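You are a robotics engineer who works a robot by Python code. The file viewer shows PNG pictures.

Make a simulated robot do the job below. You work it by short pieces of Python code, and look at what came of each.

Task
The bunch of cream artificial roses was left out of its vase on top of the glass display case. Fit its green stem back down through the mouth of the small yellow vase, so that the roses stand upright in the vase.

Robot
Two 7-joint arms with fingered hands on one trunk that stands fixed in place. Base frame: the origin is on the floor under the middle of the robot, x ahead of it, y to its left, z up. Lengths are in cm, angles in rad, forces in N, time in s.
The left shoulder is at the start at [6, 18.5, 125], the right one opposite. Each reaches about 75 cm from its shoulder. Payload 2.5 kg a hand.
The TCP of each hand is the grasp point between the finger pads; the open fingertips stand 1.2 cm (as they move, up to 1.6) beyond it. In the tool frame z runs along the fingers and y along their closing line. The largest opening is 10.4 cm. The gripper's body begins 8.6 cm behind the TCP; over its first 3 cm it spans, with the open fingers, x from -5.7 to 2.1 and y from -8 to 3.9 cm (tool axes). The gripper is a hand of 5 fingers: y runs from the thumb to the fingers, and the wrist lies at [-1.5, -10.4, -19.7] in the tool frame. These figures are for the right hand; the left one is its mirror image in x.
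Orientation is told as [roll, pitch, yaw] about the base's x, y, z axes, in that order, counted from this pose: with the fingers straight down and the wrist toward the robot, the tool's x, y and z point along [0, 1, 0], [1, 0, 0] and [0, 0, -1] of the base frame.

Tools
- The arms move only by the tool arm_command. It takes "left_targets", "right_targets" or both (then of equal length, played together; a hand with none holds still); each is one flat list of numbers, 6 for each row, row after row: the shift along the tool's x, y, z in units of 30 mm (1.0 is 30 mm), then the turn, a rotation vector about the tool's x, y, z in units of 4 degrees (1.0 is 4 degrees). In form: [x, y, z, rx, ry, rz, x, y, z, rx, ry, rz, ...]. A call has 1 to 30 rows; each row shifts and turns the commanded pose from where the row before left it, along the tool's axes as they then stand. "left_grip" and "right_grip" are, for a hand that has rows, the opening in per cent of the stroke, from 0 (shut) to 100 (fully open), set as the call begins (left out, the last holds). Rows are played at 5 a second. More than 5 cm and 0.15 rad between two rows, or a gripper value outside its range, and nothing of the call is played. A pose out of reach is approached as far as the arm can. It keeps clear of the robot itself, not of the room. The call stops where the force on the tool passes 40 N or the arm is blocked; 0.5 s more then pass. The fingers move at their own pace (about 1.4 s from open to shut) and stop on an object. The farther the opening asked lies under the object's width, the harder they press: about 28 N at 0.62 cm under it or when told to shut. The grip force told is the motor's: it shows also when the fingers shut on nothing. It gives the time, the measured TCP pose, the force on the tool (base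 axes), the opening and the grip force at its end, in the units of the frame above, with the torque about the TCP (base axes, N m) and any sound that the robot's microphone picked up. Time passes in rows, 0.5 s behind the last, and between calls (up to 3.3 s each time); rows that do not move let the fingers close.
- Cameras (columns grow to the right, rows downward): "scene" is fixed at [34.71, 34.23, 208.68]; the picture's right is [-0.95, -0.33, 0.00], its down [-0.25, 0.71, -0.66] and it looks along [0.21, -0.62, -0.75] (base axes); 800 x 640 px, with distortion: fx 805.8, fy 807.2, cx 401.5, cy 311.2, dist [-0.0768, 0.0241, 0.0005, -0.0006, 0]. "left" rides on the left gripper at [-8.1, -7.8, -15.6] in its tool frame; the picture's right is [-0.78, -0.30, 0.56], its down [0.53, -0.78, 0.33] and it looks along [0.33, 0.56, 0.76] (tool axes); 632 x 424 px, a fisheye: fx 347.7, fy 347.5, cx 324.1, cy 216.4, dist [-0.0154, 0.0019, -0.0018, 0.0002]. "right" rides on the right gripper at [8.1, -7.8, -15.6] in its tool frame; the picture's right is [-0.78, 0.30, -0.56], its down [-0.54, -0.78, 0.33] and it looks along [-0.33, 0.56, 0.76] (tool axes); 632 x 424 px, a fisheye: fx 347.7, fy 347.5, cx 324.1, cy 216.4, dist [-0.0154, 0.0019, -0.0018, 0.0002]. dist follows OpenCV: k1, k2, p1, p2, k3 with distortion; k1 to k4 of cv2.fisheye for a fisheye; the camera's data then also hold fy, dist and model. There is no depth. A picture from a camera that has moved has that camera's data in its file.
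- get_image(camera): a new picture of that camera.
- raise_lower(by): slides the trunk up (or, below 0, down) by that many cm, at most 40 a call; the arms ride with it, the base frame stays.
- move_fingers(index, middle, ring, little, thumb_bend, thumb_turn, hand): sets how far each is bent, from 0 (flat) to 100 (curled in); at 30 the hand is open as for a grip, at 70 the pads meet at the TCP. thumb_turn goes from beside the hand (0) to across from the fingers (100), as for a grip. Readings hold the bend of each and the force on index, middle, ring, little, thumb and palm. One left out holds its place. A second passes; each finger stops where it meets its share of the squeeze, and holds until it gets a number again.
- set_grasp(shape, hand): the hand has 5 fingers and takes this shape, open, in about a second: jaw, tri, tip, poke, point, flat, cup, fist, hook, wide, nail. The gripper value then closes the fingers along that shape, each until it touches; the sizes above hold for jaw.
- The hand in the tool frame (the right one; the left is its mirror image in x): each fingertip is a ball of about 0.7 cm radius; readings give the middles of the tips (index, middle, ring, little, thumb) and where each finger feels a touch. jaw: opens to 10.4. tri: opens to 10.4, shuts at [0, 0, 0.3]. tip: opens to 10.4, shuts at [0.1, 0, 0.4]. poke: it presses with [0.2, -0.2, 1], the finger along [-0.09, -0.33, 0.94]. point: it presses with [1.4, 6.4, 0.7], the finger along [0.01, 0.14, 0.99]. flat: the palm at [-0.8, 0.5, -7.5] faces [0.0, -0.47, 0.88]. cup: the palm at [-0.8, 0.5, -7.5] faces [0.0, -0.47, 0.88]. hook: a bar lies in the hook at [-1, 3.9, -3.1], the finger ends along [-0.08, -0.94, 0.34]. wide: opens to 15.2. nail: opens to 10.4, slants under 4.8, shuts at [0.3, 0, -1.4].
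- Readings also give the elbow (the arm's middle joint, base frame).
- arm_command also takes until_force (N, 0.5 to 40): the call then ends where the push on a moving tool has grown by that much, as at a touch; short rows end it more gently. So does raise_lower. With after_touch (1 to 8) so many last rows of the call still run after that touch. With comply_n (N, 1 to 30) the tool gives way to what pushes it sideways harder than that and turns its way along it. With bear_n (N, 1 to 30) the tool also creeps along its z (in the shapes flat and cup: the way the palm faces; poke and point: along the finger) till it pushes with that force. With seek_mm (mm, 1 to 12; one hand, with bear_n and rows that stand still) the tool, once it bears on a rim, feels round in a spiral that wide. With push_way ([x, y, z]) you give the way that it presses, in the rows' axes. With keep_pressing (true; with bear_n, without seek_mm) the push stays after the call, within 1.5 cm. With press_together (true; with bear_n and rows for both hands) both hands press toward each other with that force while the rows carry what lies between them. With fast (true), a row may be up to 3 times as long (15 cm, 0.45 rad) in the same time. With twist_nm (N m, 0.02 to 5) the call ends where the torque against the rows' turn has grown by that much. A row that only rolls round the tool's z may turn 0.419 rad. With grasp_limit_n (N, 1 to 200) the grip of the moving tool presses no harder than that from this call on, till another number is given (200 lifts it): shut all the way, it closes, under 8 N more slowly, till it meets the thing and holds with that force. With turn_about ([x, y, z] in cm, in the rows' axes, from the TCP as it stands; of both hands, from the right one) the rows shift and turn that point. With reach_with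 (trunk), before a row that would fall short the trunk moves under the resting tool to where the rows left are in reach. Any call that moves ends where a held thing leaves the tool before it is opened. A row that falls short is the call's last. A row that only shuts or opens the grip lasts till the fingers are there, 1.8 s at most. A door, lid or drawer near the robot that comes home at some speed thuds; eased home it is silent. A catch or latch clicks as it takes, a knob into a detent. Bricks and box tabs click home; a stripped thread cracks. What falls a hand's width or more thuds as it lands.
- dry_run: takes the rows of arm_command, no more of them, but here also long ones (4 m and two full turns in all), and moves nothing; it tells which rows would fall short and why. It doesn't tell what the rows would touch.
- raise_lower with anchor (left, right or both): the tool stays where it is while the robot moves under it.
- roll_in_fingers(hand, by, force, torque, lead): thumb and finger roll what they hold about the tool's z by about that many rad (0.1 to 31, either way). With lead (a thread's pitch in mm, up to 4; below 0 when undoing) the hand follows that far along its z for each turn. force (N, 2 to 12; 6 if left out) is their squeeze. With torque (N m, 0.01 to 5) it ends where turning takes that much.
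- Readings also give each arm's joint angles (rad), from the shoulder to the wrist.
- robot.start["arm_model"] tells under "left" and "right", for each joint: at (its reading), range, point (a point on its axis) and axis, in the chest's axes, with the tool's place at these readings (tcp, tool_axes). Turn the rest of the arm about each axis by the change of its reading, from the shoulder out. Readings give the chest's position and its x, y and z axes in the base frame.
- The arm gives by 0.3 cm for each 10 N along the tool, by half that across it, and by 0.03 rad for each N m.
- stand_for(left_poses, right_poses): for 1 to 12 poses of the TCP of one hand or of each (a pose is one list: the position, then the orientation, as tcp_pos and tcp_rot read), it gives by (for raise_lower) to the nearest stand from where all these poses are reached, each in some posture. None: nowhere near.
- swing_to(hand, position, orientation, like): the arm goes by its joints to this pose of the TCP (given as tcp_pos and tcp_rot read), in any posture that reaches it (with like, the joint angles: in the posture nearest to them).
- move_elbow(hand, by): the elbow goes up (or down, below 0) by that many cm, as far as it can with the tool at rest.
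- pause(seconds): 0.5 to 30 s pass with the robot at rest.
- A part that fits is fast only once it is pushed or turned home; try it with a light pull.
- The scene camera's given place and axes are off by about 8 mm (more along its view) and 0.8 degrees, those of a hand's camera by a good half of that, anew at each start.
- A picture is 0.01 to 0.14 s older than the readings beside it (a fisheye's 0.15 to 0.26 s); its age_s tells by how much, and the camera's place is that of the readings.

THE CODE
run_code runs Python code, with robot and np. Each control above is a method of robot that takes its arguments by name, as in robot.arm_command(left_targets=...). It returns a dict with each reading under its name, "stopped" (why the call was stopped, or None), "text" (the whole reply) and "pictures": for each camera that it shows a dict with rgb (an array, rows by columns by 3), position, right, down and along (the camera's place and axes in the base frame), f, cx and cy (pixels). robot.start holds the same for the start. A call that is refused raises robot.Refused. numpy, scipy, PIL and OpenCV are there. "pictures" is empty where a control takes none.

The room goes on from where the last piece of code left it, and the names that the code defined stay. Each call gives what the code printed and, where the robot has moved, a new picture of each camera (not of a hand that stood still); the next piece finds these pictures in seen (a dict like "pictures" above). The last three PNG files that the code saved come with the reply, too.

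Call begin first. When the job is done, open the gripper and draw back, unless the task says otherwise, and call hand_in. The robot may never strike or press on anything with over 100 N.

Request:
begin()

```text
The code runs in /workdir/runs/start0.
clock: 0.0
left_tcp_pos: [31.51, 7.8, 153.39]
left_tcp_rot: [0.0, -0.001, 0.0]
left_contact_force: [-0.6, 0.4, -0.5]
left_ft_torque: [-0.02, 0.01, 0.01]
left_gripper_width: 10.38
left_gripper_force: 0.1
left_shape: jaw
left_bend: [30.0, 30.0, 30.0, 30.0, 30.0, 97.0]
left_finger forces: [0.1, 0.0, 0.0, 0.0, 0.0, 0.1]
left_fingertips: [[-0.57, 5.85, 0.28], [1.08, 5.92, 0.35], [2.78, 5.96, 0.03], [4.35, 5.76, -1.92], [-0.02, -5.86, 0.22]]
left_joint angles: [2.95, 0.108, -1.913, 0.634, -0.932, 2.012, -2.597]
left_elbow: [11.75, 19.75, 151.5]
right_tcp_pos: [34.63, -16.38, 153.37]
right_tcp_rot: [0.002, -0.002, 0.0]
right_contact_force: [0.3, 0.1, -0.7]
right_ft_torque: [0.04, 0.01, 0.0]
right_gripper_width: 10.34
right_gripper_force: 0.1
right_shape: jaw
right_bend: [30.0, 30.0, 30.0, 30.0, 30.0, 97.0]
right_finger forces: [0.1, 0.0, 0.0, 0.0, 0.1, 0.1]
right_fingertips: [[0.64, 5.79, 0.26], [-1.11, 5.93, 0.41], [-2.81, 5.9, -0.03], [-4.31, 5.71, -1.89], [-0.03, -5.94, 0.29]]
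right_joint angles: [2.883, 0.265, -1.906, 0.607, 2.063, -2.012, 0.344]
right_elbow: [13.19, -23.78, 150.69]
trunk travel left (down, up): [-80.5, 4.5]
chest position: [0.23, -0.06, 125.02]
chest axes: [[1.0, 0.0004, -0.0022], [-0.0004, 1.0, 0.0004], [0.0022, -0.0004, 1.0]]
at 0 s; pictures: scene, right, left
```

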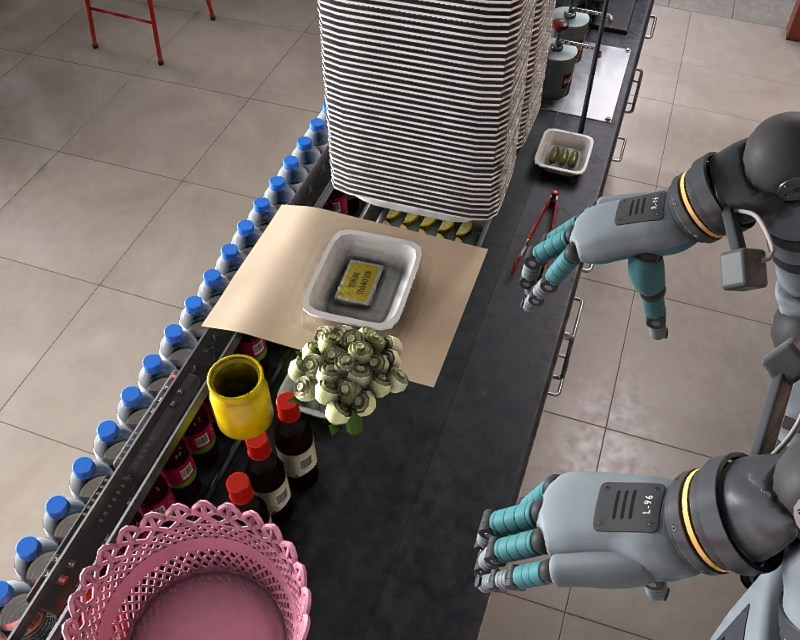

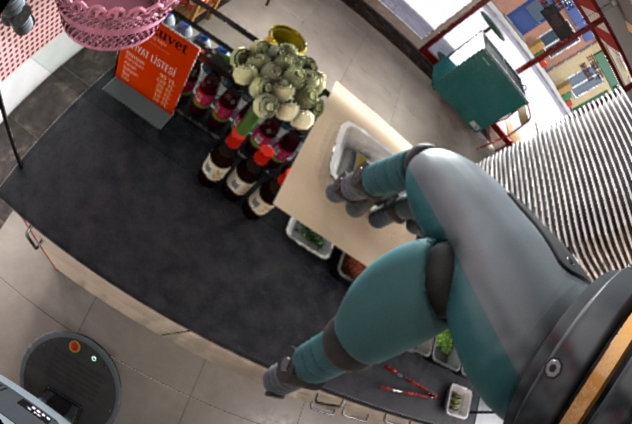

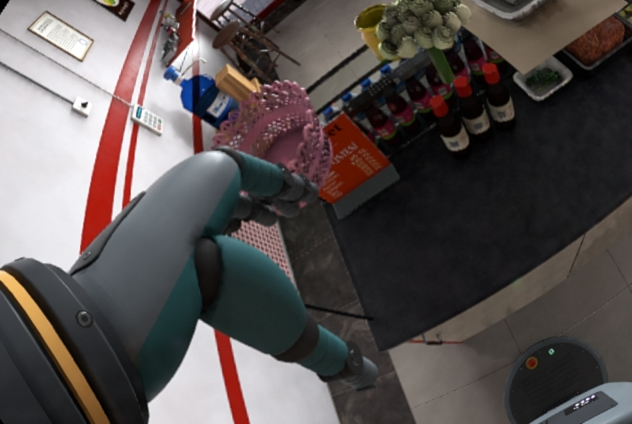

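```python
import numpy as np, cv2, os
from PIL import Image
print(os.getcwd())
print(robot.start.keys())
for k,p in robot.start['pictures'].items():
    print(k,{a:(b if a!='rgb' else b.shape) for a,b in p.items()})
print(robot.start['arm_model'])
def crop(p,box,s,name):
    im=Image.fromarray(p['rgb'] if isinstance(p,dict) else p).crop(box)
    im=im.resize((int(im.width*s),int(im.height*s)),Image.BICUBIC); im.save(name)
P0=robot.start['pictures']
crop(P0['scene'],(180,290,440,520),4,'a.png')
crop(P0['right'],(180,0,380,200),5,'b.png')
crop(P0['left'],(330,0,530,160),5,'c.png')
```

```text
/workdir/runs/start0
dict_keys(['stopped', 'text', 'clock', 'left_tcp_pos', 'left_tcp_rot', 'left_contact_force', 'left_ft_torque', 'left_gripper_width', 'left_gripper_force', 'left_shape', 'left_bend', 'left_finger forces', 'left_fingertips', 'left_joint angles', 'left_elbow', 'right_tcp_pos', 'right_tcp_rot', 'right_contact_force', 'right_ft_torque', 'right_gripper_width', 'right_gripper_force', 'right_shape', 'right_bend', 'right_finger forces', 'right_fingertips', 'right_joint angles', 'right_elbow', 'trunk travel left (down, up)', 'chest position', 'chest axes', 'pictures', 'arm_model'])
scene {'position': array([ 34.71,  34.23, 208.68]), 'right': array([-0.9451, -0.3269,  0.    ]), 'down': array([-0.2464,  0.7124, -0.657 ]), 'along': array([ 0.2148, -0.6209, -0.7539]), 'f': 805.8, 'cx': 401.5, 'cy': 311.2, 'fy': 807.2, 'dist': array([-0.0768,  0.0241,  0.0005, -0.0006,  0.    ]), 'model': 'radial', 'age_s': 0.07, 'rgb': (640, 800, 3)}
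right {'position': array([ 26.84,  -8.32, 169.02]), 'right': array([ 0.2968, -0.7761,  0.5565]), 'down': array([-0.7761, -0.5355, -0.333 ]), 'along': array([ 0.5565, -0.3331, -0.7612]), 'f': 347.7, 'cx': 324.1, 'cy': 216.4, 'fy': 347.5, 'dist': array([-0.0154,  0.0019, -0.0018,  0.0002]), 'model': 'fisheye', 'age_s': 0.2, 'rgb': (424, 632, 3)}
left {'position': array([ 23.72,  -0.34, 168.84]), 'right': array([-0.2946, -0.7767, -0.5568]), 'down': array([-0.7774,  0.5336, -0.3332]), 'along': array([ 0.5559,  0.3347, -0.7609]), 'f': 347.7, 'cx': 324.1, 'cy': 216.4, 'fy': 347.5, 'dist': array([-0.0154,  0.0019, -0.0018,  0.0002]), 'model': 'fisheye', 'age_s': 0.242, 'rgb': (424, 632, 3)}
{'left': {'at': [2.95013, 0.10856, -1.91271, 0.6339, -0.93148, 2.01167, -2.5974], 'range': [[-1.15192, 2.96706], [-0.40143, 2.56563], [-2.56563, 2.56563], [0.03491, 2.51327], [-2.86234, 2.86234], [-2.00713, 2.00713], [-3.00197, 3.00197]], 'point': [[5.72, 12.53, 0.0], [5.72, 18.55, 0.0], [7.24, 19.43, 7.91], [11.47, 19.61, 26.44], [14.04, 17.44, 34.13], [20.23, 9.34, 48.16], [23.57, 9.34, 43.78]], 'axis': [[0.0, -1.0, 0.0004], [-0.9821, 0.0001, 0.1881], [-0.187, -0.1087, -0.9763], [0.9185, 0.3332, -0.213], [-0.3571, 0.4671, -0.8089], [0.4115, 0.8561, 0.3127], [-0.606, 0.0007, 0.7955]], 'slides': [False, False, False, False, False, False, False], 'tcp': [30.78, 7.82, 28.49], 'tool_axes': [[-0.0003, 1.0, -0.0011], [1.0, 0.0003, 0.0052], [0.0052, -0.0011, -1.0]]}, 'right': {'at': [2.88416, 0.26581, -1.90625, 0.60755, 2.06263, -2.01184, 0.344], 'range': [[-1.15192, 2.96706], [-0.40143, 2.56563], [-2.56563, 2.56563], [0.03491, 2.51327], [-2.86234, 2.86234], [-2.00713, 2.00713], [-3.00197, 3.00197]], 'point': [[5.72, -12.43, 0.01], [5.72, -18.45, 0.02], [7.69, -20.57, 7.58], [13.06, -23.7, 25.54],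 [16.12, -23.01, 33.33], [23.36, -17.73, 48.18], [26.7, -17.73, 43.81]], 'axis': [[0.0, -1.0, 0.0004], [0.9676, -0.0001, -0.2525], [0.2436, -0.2622, 0.9338], [-0.8919, 0.3177, 0.3219], [0.4176, 0.3048, 0.856], [0.2679, -0.9415, 0.2046], [0.6069, 0.0, -0.7948]], 'slides': [False, False, False, False, False, False, False], 'tcp': [33.93, -16.23, 28.52], 'tool_axes': [[0.0002, 1.0, 0.0001], [1.0, -0.0002, 0.0064], [0.0064, 0.0001, -1.0]]}}
at 0 s; pictures: a.png, b.png, c.png
```

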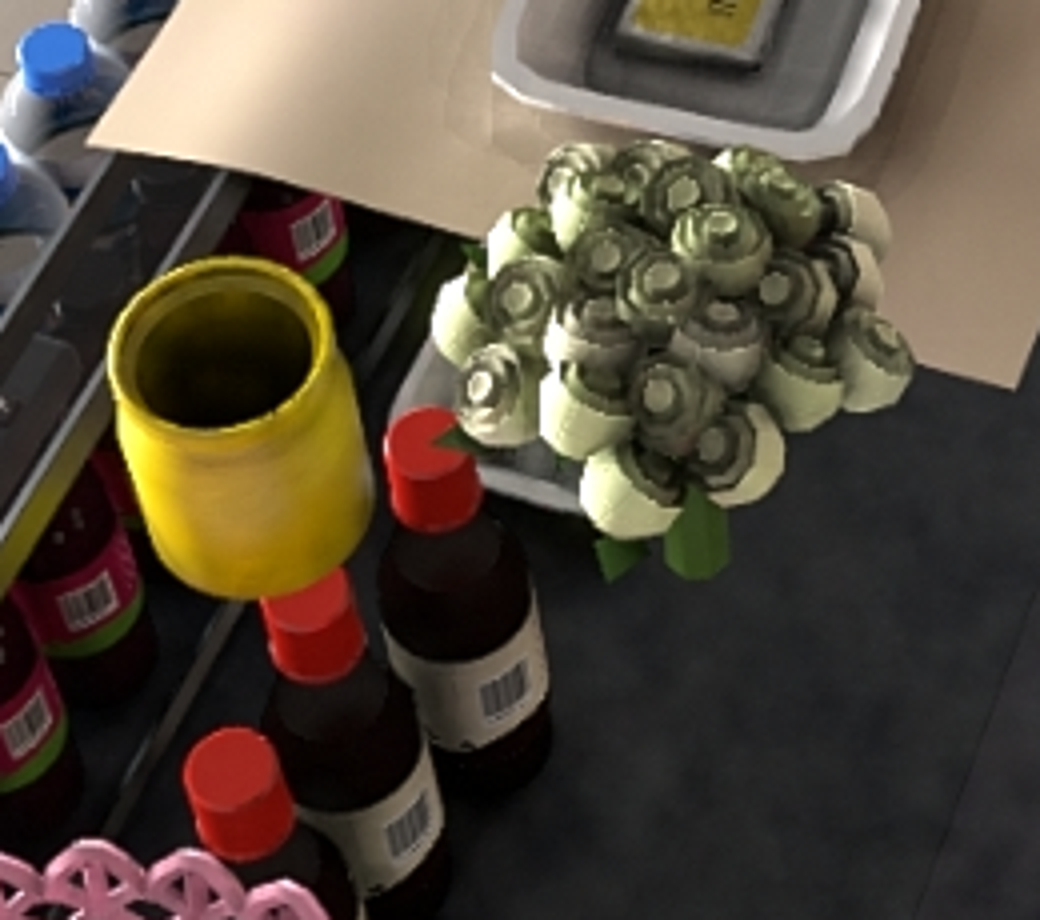

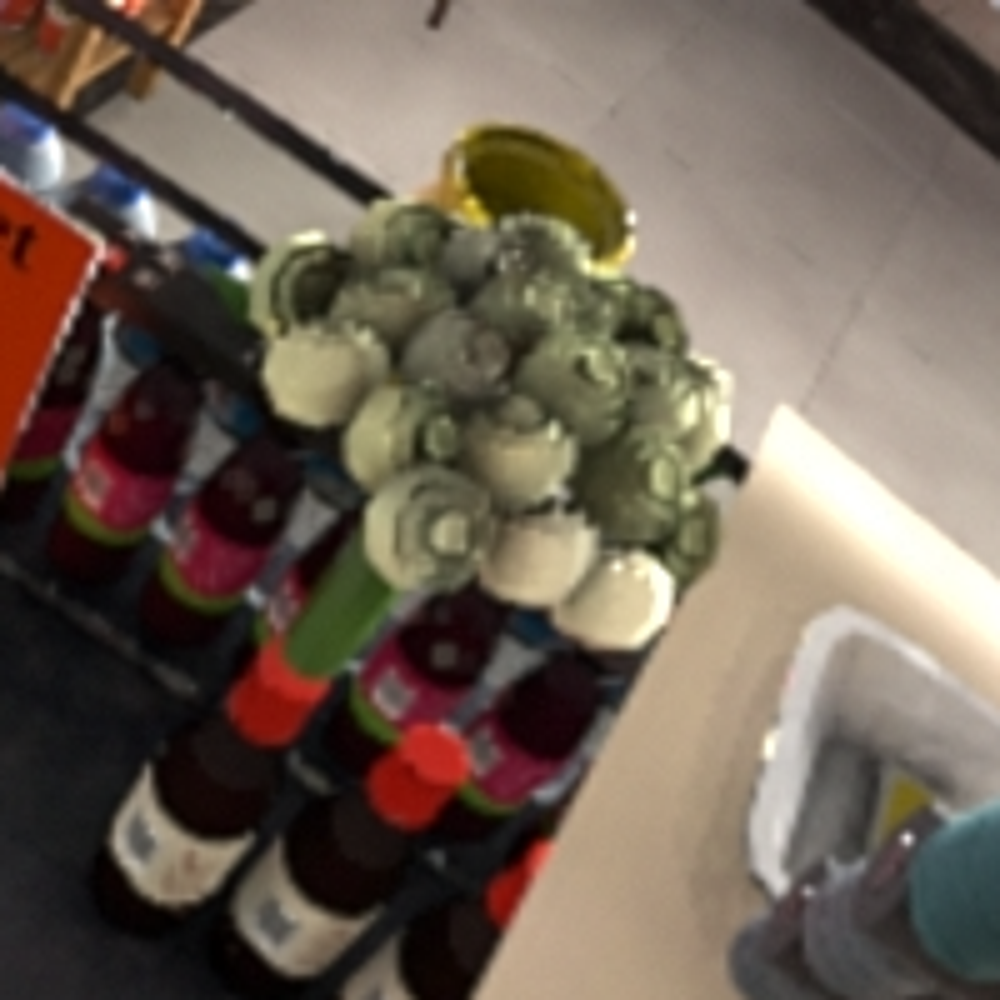

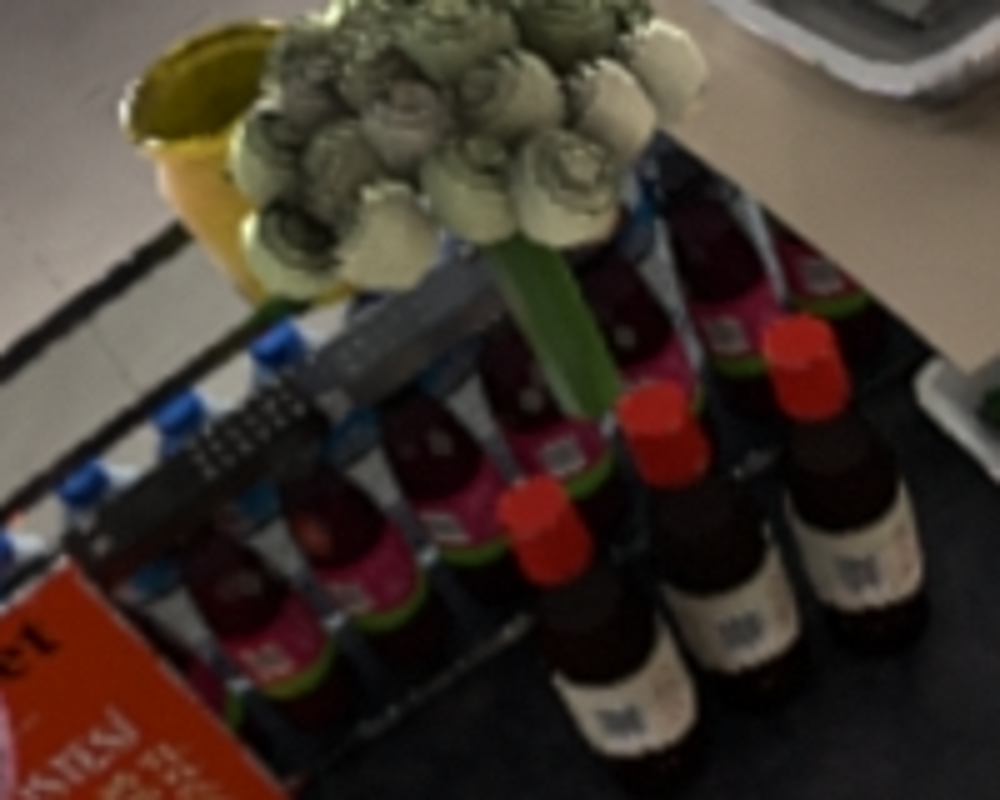

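```python
from scipy.spatial.transform import Rotation as Rot
def Kof(p): return np.array([[p['f'],0,p['cx']],[0,p['fy'],p['cy']],[0,0,1.]])
def Rof(p): return np.array([p['right'],p['down'],p['along']])
def ray(p,u,v):
    pt=np.array([[[u,v]]],float)
    if p['model']=='fisheye': n=cv2.fisheye.undistortPoints(pt,Kof(p),np.array(p['dist']))[0,0]
    else: n=cv2.undistortPoints(pt,Kof(p),np.array(p['dist']))[0,0]
    d=Rof(p).T@np.array([n[0],n[1],1]); return np.array(p['position']),d/np.linalg.norm(d)
def proj(p,X):
    X=np.atleast_2d(np.array(X,float)); c=(X-p['position'])@Rof(p).T
    if p['model']=='fisheye':
        r=np.hypot(c[:,0],c[:,1])+1e-12; th=np.arctan2(r,c[:,2]); k=p['dist']
        td=th*(1+k[0]*th**2+k[1]*th**4+k[2]*th**6+k[3]*th**8)
        return np.stack([p['f']*td*c[:,0]/r+p['cx'],p['fy']*td*c[:,1]/r+p['cy']],1)
    return cv2.projectPoints(c.reshape(-1,1,3),np.zeros(3),np.zeros(3),Kof(p),np.array(p['dist']))[0].reshape(-1,2)
def tri(*obs):
    A=np.zeros((3,3));b=np.zeros(3);rs=[]
    for p,u,v in obs:
        o,d=ray(p,u,v);M=np.eye(3)-np.outer(d,d);A+=M;b+=M@o;rs.append((o,M))
    X=np.linalg.solve(A,b); return X.round(2),[round(float(np.linalg.norm(M@(X-o))),2) for o,M in rs]
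def onz(p,u,v,z):
    o,d=ray(p,u,v); return (o+d*(z-o[2])/d[2]).round(2)
S,Rr,Ll=P0['scene'],P0['right'],P0['left']
print('vase mouth',tri((S,180+222/4,290+345/4),(Rr,180+540/5,195/5),(Ll,330+215/5,85/5)))
print('stem bottom',tri((S,180+697/4,290+555/4),(Rr,180+315/5,655/5),(Ll,330+590/5,400/5)))
print('bloom',tri((S,180+670/4,290+330/4),(Rr,180+490/5,420/5),(Ll,330+465/5,110/5)))
print('cap1',tri((S,180+232/4,290+765/4),(Rr,180+280/5,675/5),(Ll,330+535/5,505/5)))
print('cap2',tri((S,180+305/4,290+595/4),(Rr,180+437/5,750/5),(Ll,330+655/5,403/5)))
print('paper corner',tri((S,180+88/4,290+145/4),(Rr,180+783/5,405/5)))
print('paper corner2',tri((S,434,386),(Rr,274,204),(Ll,520,73)))
```

```text
vase mouth (array([ 66.47,  -6.12, 142.63]), [0.22, 0.24, 0.28])
stem bottom (array([ 54.89,  -8.6 , 135.53]), [0.02, 0.12, 0.12])
bloom (array([ 55.11,  -8.85, 145.11]), [0.11, 0.3, 0.29])
cap1 (array([ 72.31,  -8.62, 113.27]), [0.38, 0.62, 0.37])
cap2 (array([ 73.09, -15.59, 113.54]), [0.09, 0.31, 0.39])
paper corner (array([ 77.67, -16.53, 134.59]), [0.12, 0.12])
paper corner2 (array([ 48.36, -16.09, 136.32]), [0.1, 0.24, 0.31])
at 0 s; pictures: none, as the robot has not moved
```

```python
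im=S['rgb'].astype(float)
g=(np.clip(im/90,0,1)**0.8*255).astype(np.uint8)
crop(g,(250,200,600,640),2.5,'a.png')
for n,(u,v) in dict(edge1=(180+1030/4,290+600/4),edge2=(180+920/4,290+910/4),stackL=(332,188),stackR=(487,220),paper3=(487,249),paper4=(283,205)).items(): print(n,onz(S,u,v,134.5))
for n,(u,v) in dict(tr1=(304,308),tr2=(390,330),tr3=(422,248),tr4=(340,230)).items(): print(n,onz(S,u,v,138.5))
for n,(u,v) in dict(b1=(200,502),b2=(310,600),b3=(280,530),b4=(65,630)).items(): print(n,onz(S,u,v,145),onz(S,u,v,150))
print(onz(S,180+110/4,290+370/4,142.6),onz(S,180+335/4,290+320/4,142.6),onz(S,180+135/4,290+370/4,142.6),onz(S,180+315/4,290+330/4,142.6))
crop(Rr,(0,0,632,424),2,'b.png');crop(Ll,(0,0,632,424),2,'c.png')
```

```text
edge1 [ 46.2  -10.82 134.5 ]
edge2 [ 46.09  -1.27 134.5 ]
stackL [ 72.65 -45.43 134.5 ]
stackR [ 50.23 -46.15 134.5 ]
paper3 [ 48.78 -40.73 134.5 ]
paper4 [ 77.7 -39.9 134.5]
tr1 [ 65.56 -20.34 138.5 ]
tr2 [ 55.01 -20.48 138.5 ]
tr3 [ 55.7  -34.21 138.5 ]
tr4 [ 66.53 -33.9  138.5 ]
b1 [ 62.29   8.44 145.  ] [ 60.13  10.47 150.  ]
b2 [ 49.75  13.29 145.  ] [ 48.57  14.93 150.  ]
b3 [ 54.57   8.51 145.  ] [ 53.01  10.53 150.  ]
b4 [ 67.13  22.14 145.  ] [ 64.58  23.09 150.  ]
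[ 69.    -4.71 142.6 ] [ 64.27  -8.04 142.6 ] [ 68.4   -4.92 142.6 ] [ 64.62  -7.58 142.6 ]
at 0 s; pictures: a.png, b.png, c.png
```

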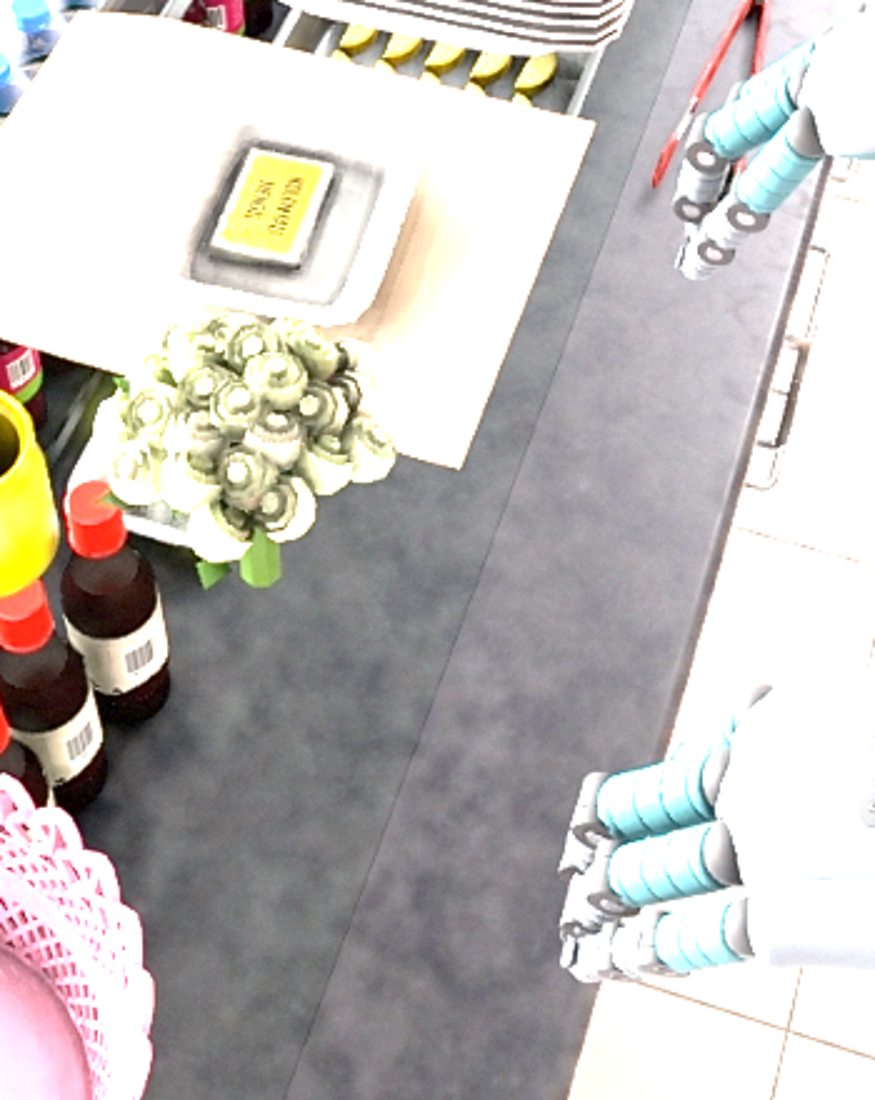

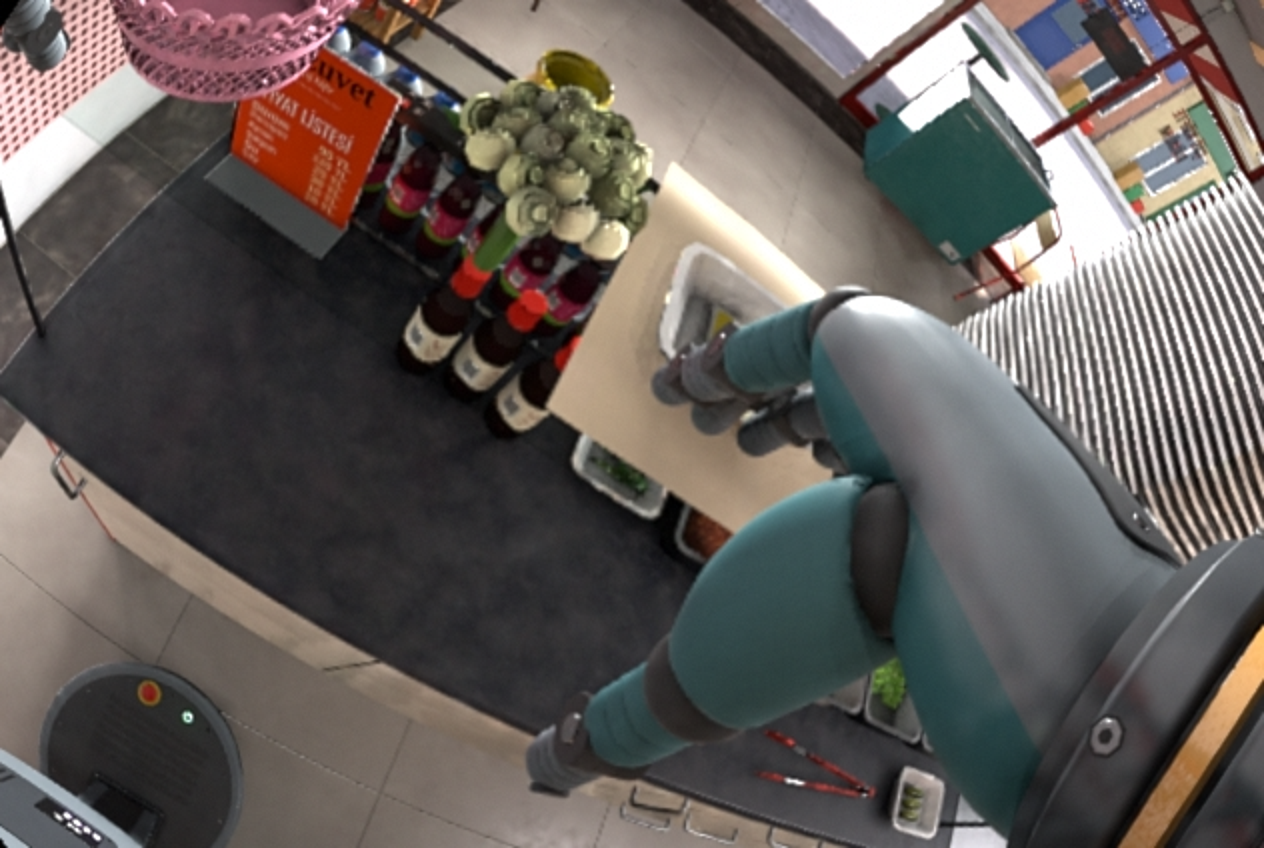

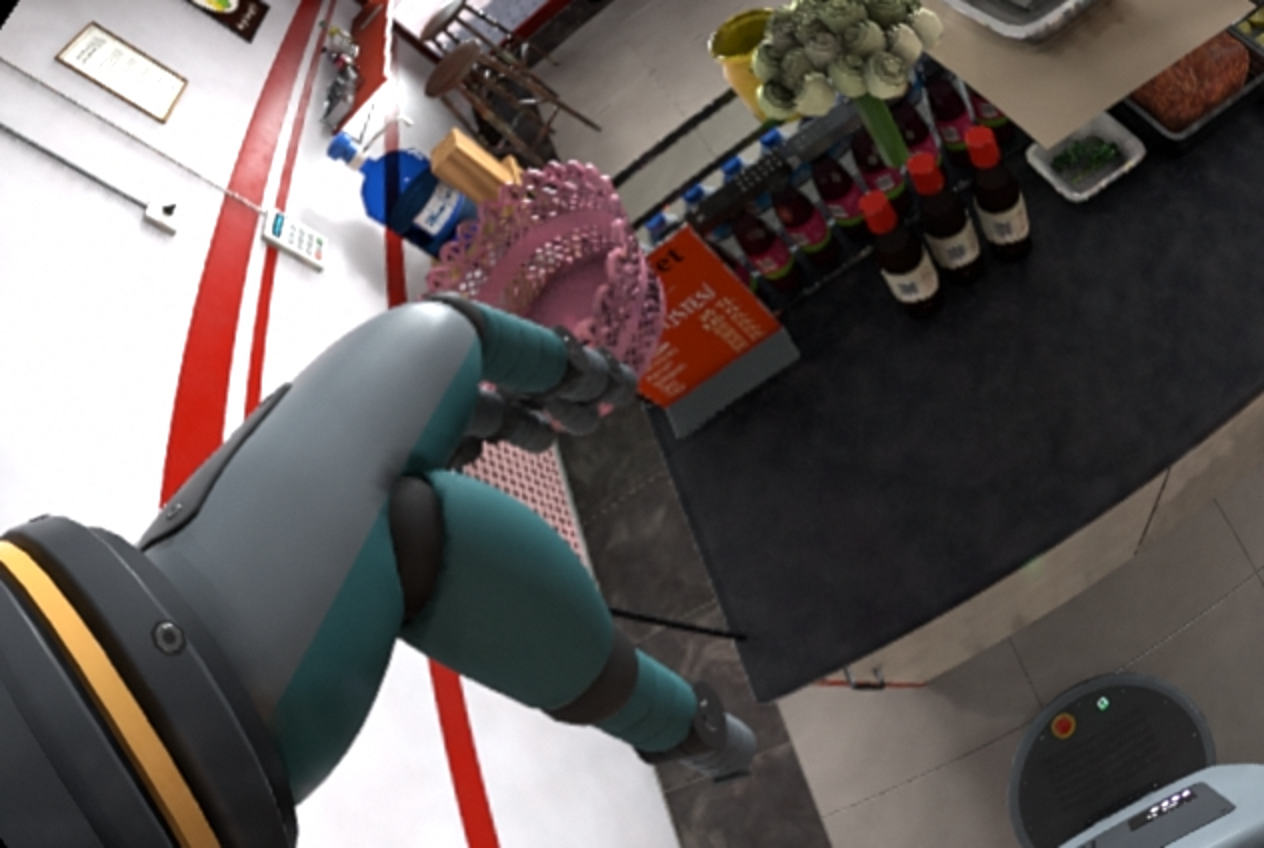

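```python
R0=np.array([[0,1,0],[1,0,0],[0,0,-1.]]).T
def rpy2R(r): return Rot.from_euler('xyz',r).as_matrix()@R0
def R2rpy(R): return Rot.from_matrix(R@R0.T).as_euler('xyz')
ST=dict(robot.start)
def upd(r):
    for k,v in r.items():
        if k not in('pictures',): ST[k]=v
    return r
def pose(h): return np.array(ST[h+'_tcp_pos'],float),rpy2R(ST[h+'_tcp_rot'])
def shake(yaw,pitch,roll=0,h='right'):
    # handshake pose: z forward (yaw left, pitch down), index on top
    B=np.array([[0,0,1],[0,-1,0],[1,0,0.]]).T if h=='right' else np.array([[0,0,-1],[0,1,0],[1,0,0.]]).T
    return Rot.from_euler('ZYX',[yaw,pitch,roll],degrees=True).as_matrix()@B
def rows(p0,Ra,p1,Rb,step=2.0,ang=0.1,n=None):
    rv=Rot.from_matrix(Ra.T@Rb).as_rotvec(); d=np.array(p1,float)-p0
    if n is None: n=int(max(1,np.ceil(np.linalg.norm(d)/step),np.ceil(np.linalg.norm(rv)/ang)))
    out=[];R=Ra.copy()
    for i in range(n):
        out+=list(R.T@d/n/3.0)+list(np.degrees(rv/n)/4); R=R@Rot.from_rotvec(rv/n).as_matrix()
    return [float(x) for x in out]
def brief(r,h):
    print('stopped:',r.get('stopped'))
    for k in ['tcp_pos','tcp_rot','contact_force','ft_torque','gripper_width','gripper_force','bend','finger forces','fingertips','joint angles','elbow']:
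        print(' ',k,r.get(h+'_'+k))
def go(h,p,R=None,step=2.0,ang=0.1,n=None,v=True,**kw):
    p0,Ra=pose(h); R=Ra if R is None else R
    rw=rows(p0,Ra,p,R,step,ang,n)
    for i in range(0,len(rw),180):
        r=upd(robot.arm_command(**{h+'_targets':rw[i:i+180]},**kw))
        if r['stopped']: break
    if v: brief(r,h)
    return r
def dry(h,wps):
    p0,Ra=pose(h); rw=[]
    for p,R,n in wps:
        rw+=rows(p0,Ra,p,R,n=n); p0,Ra=np.array(p,float),R
    r=robot.dry_run(**{h+'_targets':rw}); print(r['text'])
for yaw,pit in [(35,10),(35,25),(20,15)]:
    R=shake(yaw,pit)
    ps=[list(p)+list(R2rpy(R)) for p in ([42,-18,148],[55,-8.7,145],[55,-8.7,156],[66.5,-6.1,156],[66.5,-6.1,145])]
    print(yaw,pit,robot.stand_for(right_poses=[[float(x) for x in p] for p in ps])['text'])
R=shake(35,15)
dry('right',[([40,-20,152],R,15),([55,-8.7,145],R,4),([55,-8.7,156],R,3),([66.5,-6.1,156],R,3),([66.5,-6.1,145],R,3)])
```

```text
35 10 by: None
35 25 by: None
20 15 by: None
every row is in reach
right fingertips at the last pose, as now bent (base frame): [[70.0, -10.5, 145.5], [69.8, -10.8, 143.8], [69.1, -11.2, 142.3], [67.2, -12.4, 141.3], [63.1, -1.0, 144.9]]
at 0 s; pictures: scene
```

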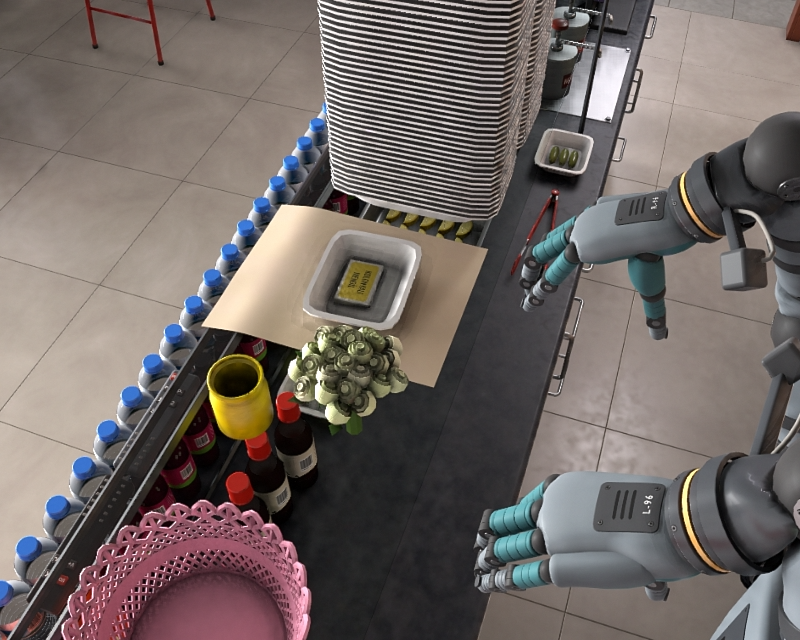

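```python
R=shake(35,15)
print(R2rpy(R))
for p in ([42,-18,148],[55,-8.7,145],[55,-8.7,156],[66.5,-6.1,156],[66.5,-6.1,145]):
    r=robot.stand_for(right_poses=[[float(x) for x in list(p)+list(R2rpy(R))]]); print(p,r['text'])
for yaw,pit in [(35,10),(35,25),(20,15),(45,15)]:
    R=shake(yaw,pit); print(yaw,pit)
    dry('right',[([40,-20,152],R,15),([55,-8.7,145],R,4),([55,-8.7,156],R,3),([66.5,-6.1,156],R,3),([66.5,-6.1,145],R,3)])
```

```text
[ 1.30899694  0.         -0.95993109]
[42, -18, 148] by: 0.0
[55, -8.7, 145] by: 0.0
[55, -8.7, 156] by: 0.0
[66.5, -6.1, 156] by: None
[66.5, -6.1, 145] by: 0.0
35 10
every row is in reach
right fingertips at the last pose, as now bent (base frame): [[70.0, -10.6, 145.6], [69.9, -10.8, 143.9], [69.3, -11.2, 142.3], [67.4, -12.2, 141.1], [63.1, -1.1, 145.0]]
35 25
right hand would fall short: row 25 (row 25: the arm is stretched; short by 4.0 cm and 0.0 rad; another posture of the arm reaches the last pose; with reach_with the robot looks for a place from which the rows are in reach)
right fingertips at the last pose, as now bent (base frame): [[70.1, -10.5, 145.5], [69.7, -10.9, 143.9], [68.8, -11.5, 142.5], [66.7, -12.7, 142.0], [63.1, -1.1, 145.0]]
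20 15
right hand would fall short: row 25 (row 25: the arm is stretched; short by 1.9 cm and 0.0 rad; another posture of the arm reaches the last pose; with reach_with the robot looks for a place from which the rows are in reach)
right fingertips at the last pose, as now bent (base frame): [[68.7, -11.4, 145.6], [68.5, -11.6, 143.9], [67.7, -11.8, 142.4], [65.5, -12.4, 141.4], [64.5, -0.4, 145.0]]
45 15
every row is in reach
right fingertips at the last pose, as now bent (base frame): [[70.7, -9.8, 145.5], [70.5, -10.1, 143.9], [70.0, -10.7, 142.3], [68.2, -12.1, 141.4], [62.3, -1.7, 145.0]]
at 0 s; pictures: scene
```

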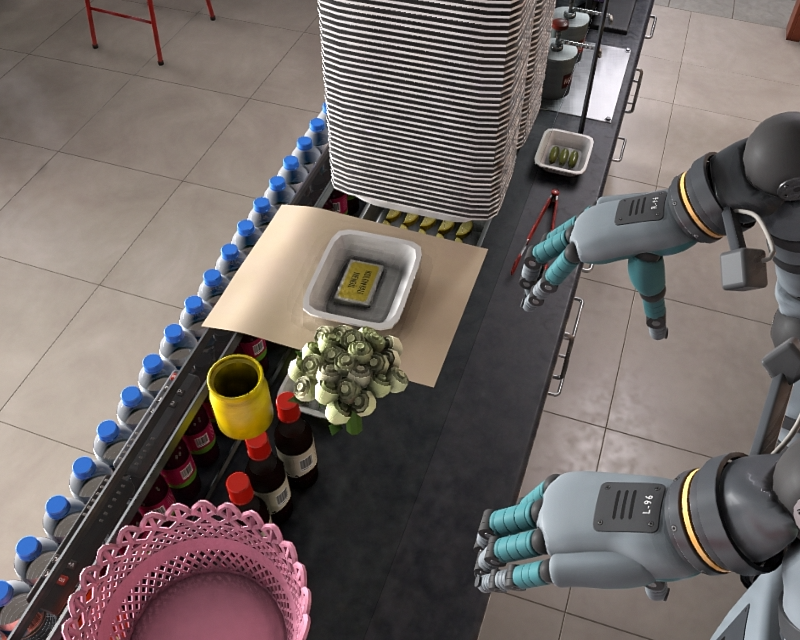

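```python
r=upd(robot.raise_lower(by=4.0)); print(r['stopped'],r['chest position'],r['right_tcp_pos'],r['trunk travel left (down, up)'])
R=shake(38,5)
dry('right',[([38,-21,150],R,20)])
r=go('right',[38,-21,150],R,ang=0.08)
print(r['pictures'].keys())
```

```text
None [0.36, -0.02, 128.95] [34.67, -16.29, 157.42] [-84.5, 0.5]
every row is in reach
right fingertips at the last pose, as now bent (base frame): [[41.7, -25.4, 150.6], [41.7, -25.5, 148.8], [41.3, -25.8, 147.2], [39.5, -26.9, 145.9], [34.3, -16.2, 149.9]]
stopped: None
  tcp_pos [37.96, -21.16, 149.8]
  tcp_rot [1.485, -0.002, -0.905]
  contact_force [-0.4, -1.2, 0.3]
  ft_torque [-0.05, 0.01, 0.0]
  gripper_width 10.34
  gripper_force 0.0
  bend [30.0, 30.0, 30.0, 30.0, 30.0, 97.0]
  finger forces [0.1, 0.0, 0.0, 0.0, 0.0, 0.0]
  fingertips [[0.64, 5.79, 0.26], [-1.11, 5.93, 0.41], [-2.81, 5.9, -0.03], [-4.31, 5.71, -1.89], [-0.03, -5.94, 0.29]]
  joint angles [2.532, 1.381, -1.379, 2.346, 1.267, -1.384, 2.494]
  elbow [9.87, -44.85, 134.86]
dict_keys([])
at 6 s; pictures: scene, right, left
```

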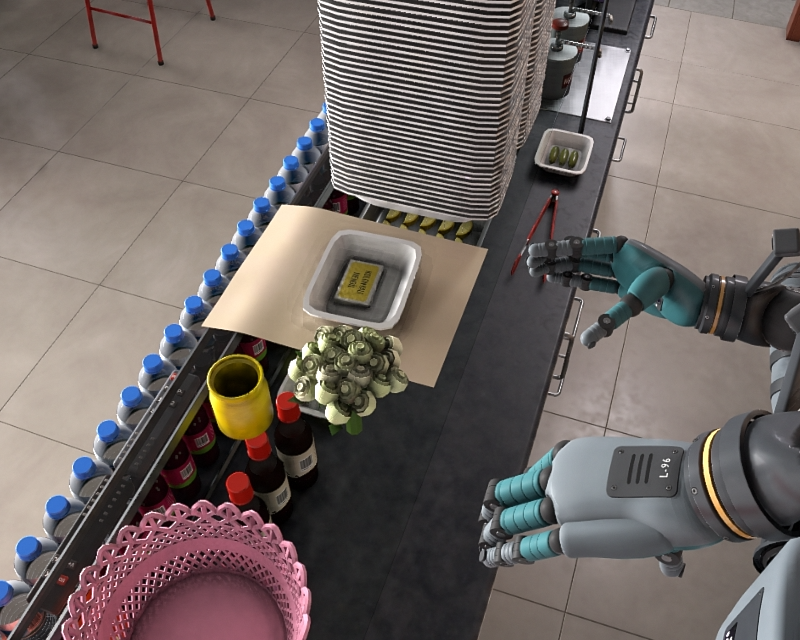

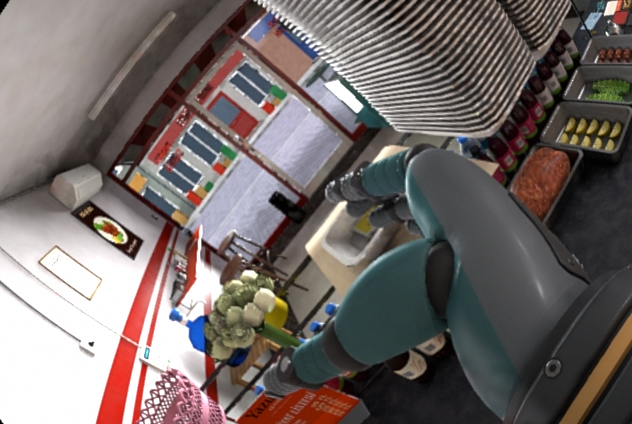

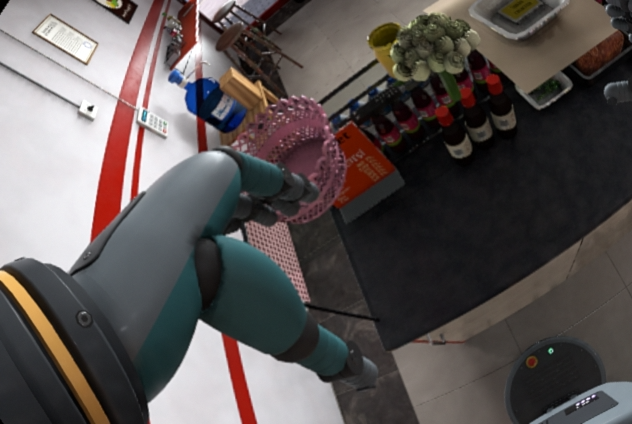

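```python
P1=dict(seen)
RL=rpy2R([0,np.radians(-62),np.radians(-20)])
dry('left',[([39,11,145],RL,16)])
r=go('left',[39,11,145],RL,ang=0.08)
def pic(c): return robot.get_image(camera=c)['pictures'][c]
def rect(p,X,fov=30,size=900,name=None,marks=()):
    # upright pinhole view toward point X
    o=np.array(p['position']); a=np.array(X,float)-o; a/=np.linalg.norm(a)
    rt=np.cross(a,[0,0,1]); rt/=np.linalg.norm(rt); dn=np.cross(a,rt)
    f=size/2/np.tan(np.radians(fov/2)); u,v=np.meshgrid(np.arange(size)-size/2,np.arange(size)-size/2)
    D=(u[...,None]*rt+v[...,None]*dn)/f+a
    uv=proj(p,o+D.reshape(-1,3)*30).reshape(size,size,2).astype(np.float32)
    im=cv2.remap(p['rgb'],uv[...,0],uv[...,1],cv2.INTER_CUBIC)
    q=dict(position=o,right=rt,down=dn,along=a,f=f,fy=f,cx=size/2,cy=size/2,dist=np.zeros(5),model='radial',rgb=im)
    im2=im.copy()
    for m in marks:
        for (x,y) in proj(q,m): cv2.circle(im2,(int(x),int(y)),2,(255,0,255),-1)
    if name: Image.fromarray(im2).save(name)
    return q
robot.pause(seconds=0.5)
L2=pic('left'); qL=rect(L2,[58,-8,141],36,name='a.png')
qR=rect(P1['right'],[55,-8.7,141],36,name='b.png')
```

```text
every row is in reach
left fingertips at the last pose, as now bent (base frame): [[41.6, 9.4, 150.0], [42.3, 11.0, 150.0], [42.6, 12.7, 150.3], [41.4, 14.7, 150.9], [36.6, 11.9, 139.7]]
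stopped: None
  tcp_pos [38.9, 10.91, 144.99]
  tcp_rot [0.011, -1.082, -0.355]
  contact_force [0.1, -0.3, 0.0]
  ft_torque [-0.04, -0.01, 0.01]
  gripper_width 10.36
  gripper_force 0.0
  bend [30.0, 30.0, 30.0, 30.0, 30.0, 97.0]
  finger forces [0.1, 0.0, 0.0, 0.0, 0.0, 0.1]
  fingertips [[-0.57, 5.85, 0.28], [1.08, 5.92, 0.35], [2.78, 5.96, 0.03], [4.35, 5.76, -1.92], [-0.02, -5.86, 0.22]]
  joint angles [2.304, 1.253, -1.375, 2.51, -2.274, 1.049, -1.819]
  elbow [13.48, 43.3, 136.26]
at 11 s; pictures: scene, left, a.png, b.png
```

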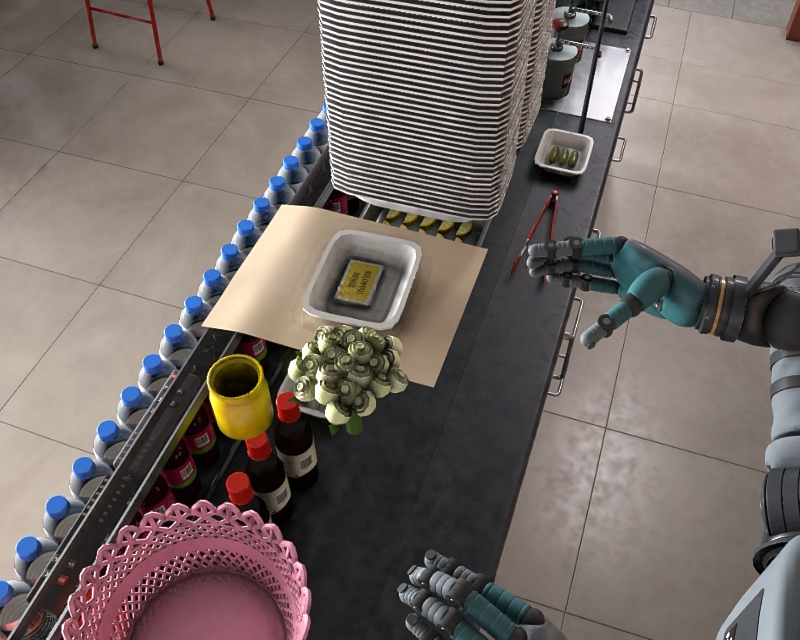

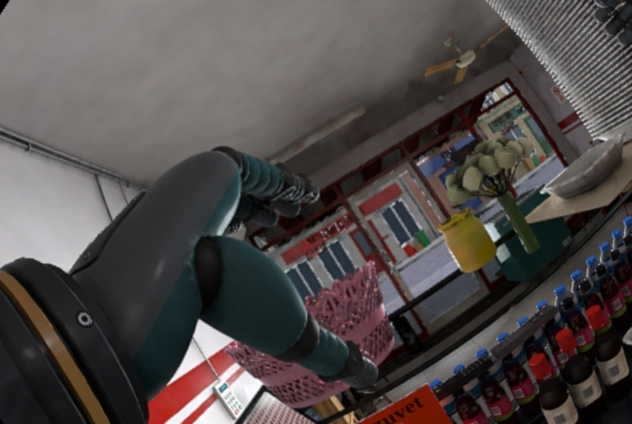

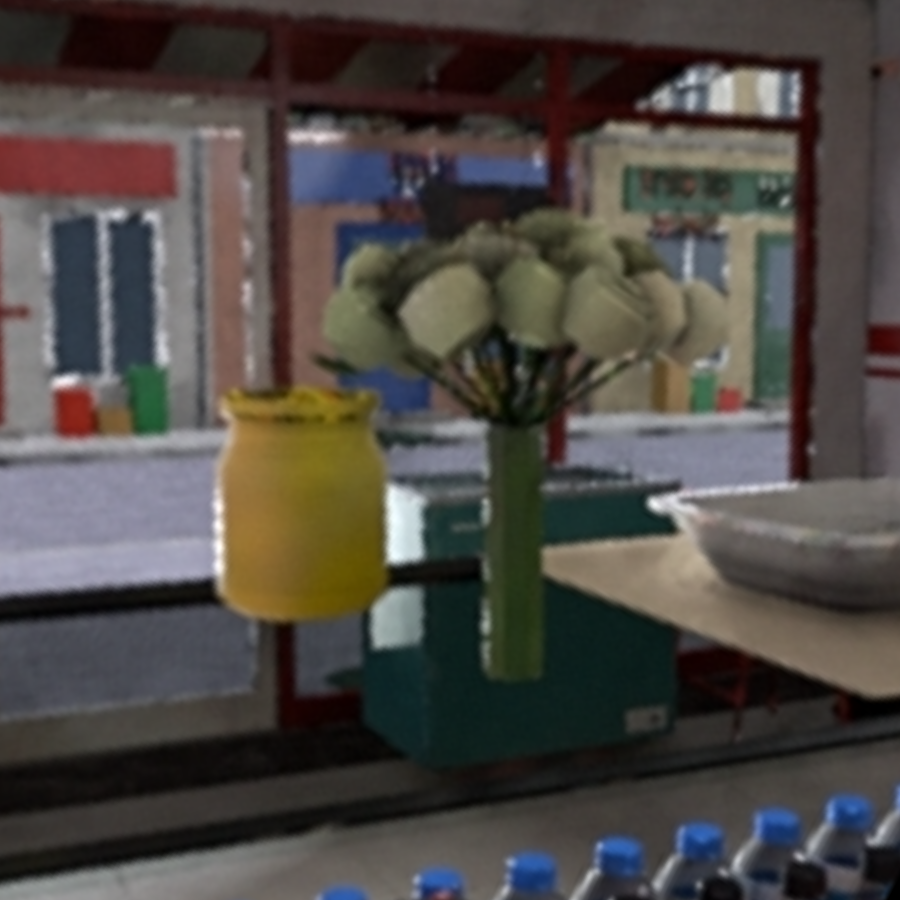

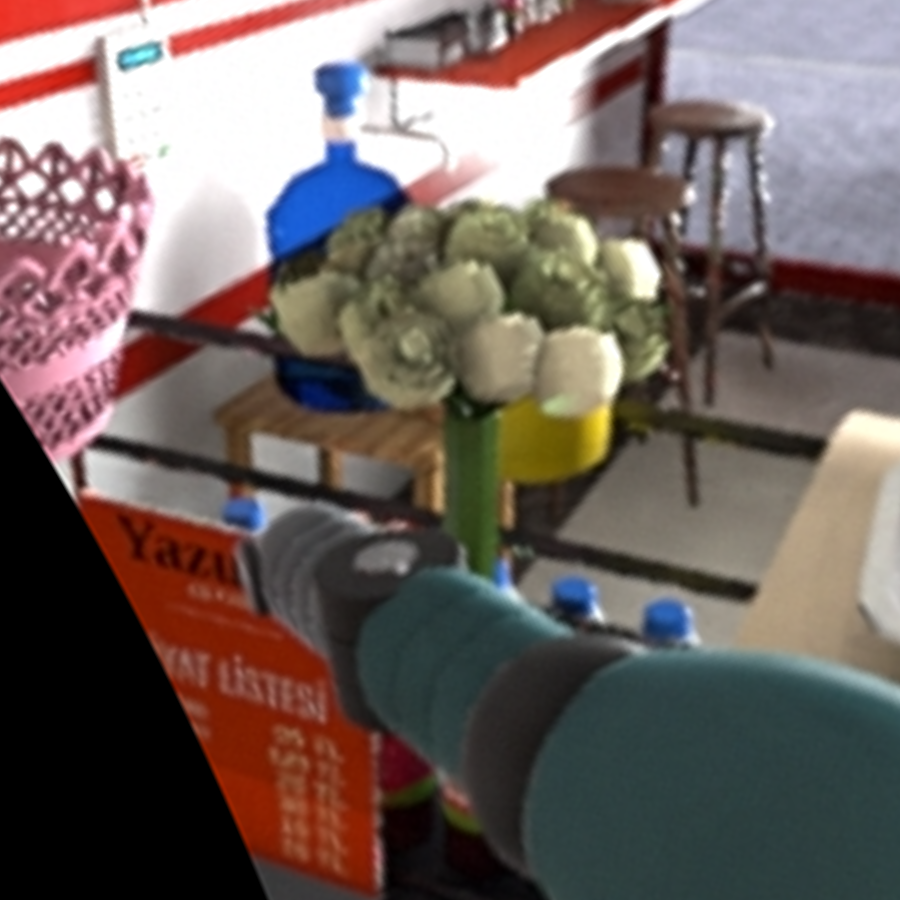

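```python
def onplane(p,u,v,X):
    o,d=ray(p,u,v); n=np.array(X,float)-o; n[2]=0; n/=np.linalg.norm(n)
    return (o+d*((np.array(X)-o)@n)/(d@n)).round(2)
print('stem foot',tri((S,180+697/4,290+555/4),(qL,514,675)))
print('stem top',tri((qR,472,412),(qL,514,425)))
print('vase mouth',tri((S,180+222/4,290+345/4),(qL,301,397)))
B=[54.9,-8.6,140]
for n,(u,v) in dict(footL=(484,675),footR=(544,675),top=(514,425),left=(323,322),right=(728,315),crown=(550,210),headbot=(375,370),leaf=(310,358)).items(): print(n,onplane(qL,u,v,B))
V=[66.5,-6.1,140]
for n,(u,v) in dict(rimL=(222,397),rimR=(380,397),botL=(218,597),botR=(388,597)).items(): print(n,onplane(qL,u,v,V))
for n,(u,v) in dict(left=(272,310),right=(668,345),stem=(472,500)).items(): print(n,onplane(qR,u,v,B))
qS=rect(S,[55,-8.7,145],11,name='a.png')
qL2=rect(L2,[55,-8.7,142],24,name='b.png')
qR2=rect(P1['right'],[55,-8.7,144],20,name='c.png')
```

```text
stem foot (array([ 55.15,  -8.94, 134.67]), [0.17, 0.17])
stem top (array([ 55.83,  -9.05, 141.93]), [0.04, 0.04])
vase mouth (array([ 66.87,  -6.39, 142.2 ]), [0.2, 0.2])
footL [ 55.28  -7.85 134.69]
footR [ 54.49  -9.4  134.71]
top [ 54.9   -8.6  141.99]
left [ 57.38  -3.75 144.91]
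right [ 52.18 -13.92 145.11]
crown [ 54.46  -9.47 148.03]
headbot [ 56.71  -5.07 143.55]
leaf [ 57.55  -3.41 143.89]
rimL [ 67.37  -3.46 142.16]
rimR [ 65.63  -8.73 142.12]
botL [ 67.45  -3.21 135.03]
botR [ 65.55  -8.97 134.89]
left [ 52.82  -4.15 145.46]
right [ 57.6  -14.39 144.38]
stem [ 55.24  -9.32 139.33]
at 11 s; pictures: a.png, b.png, c.png
```

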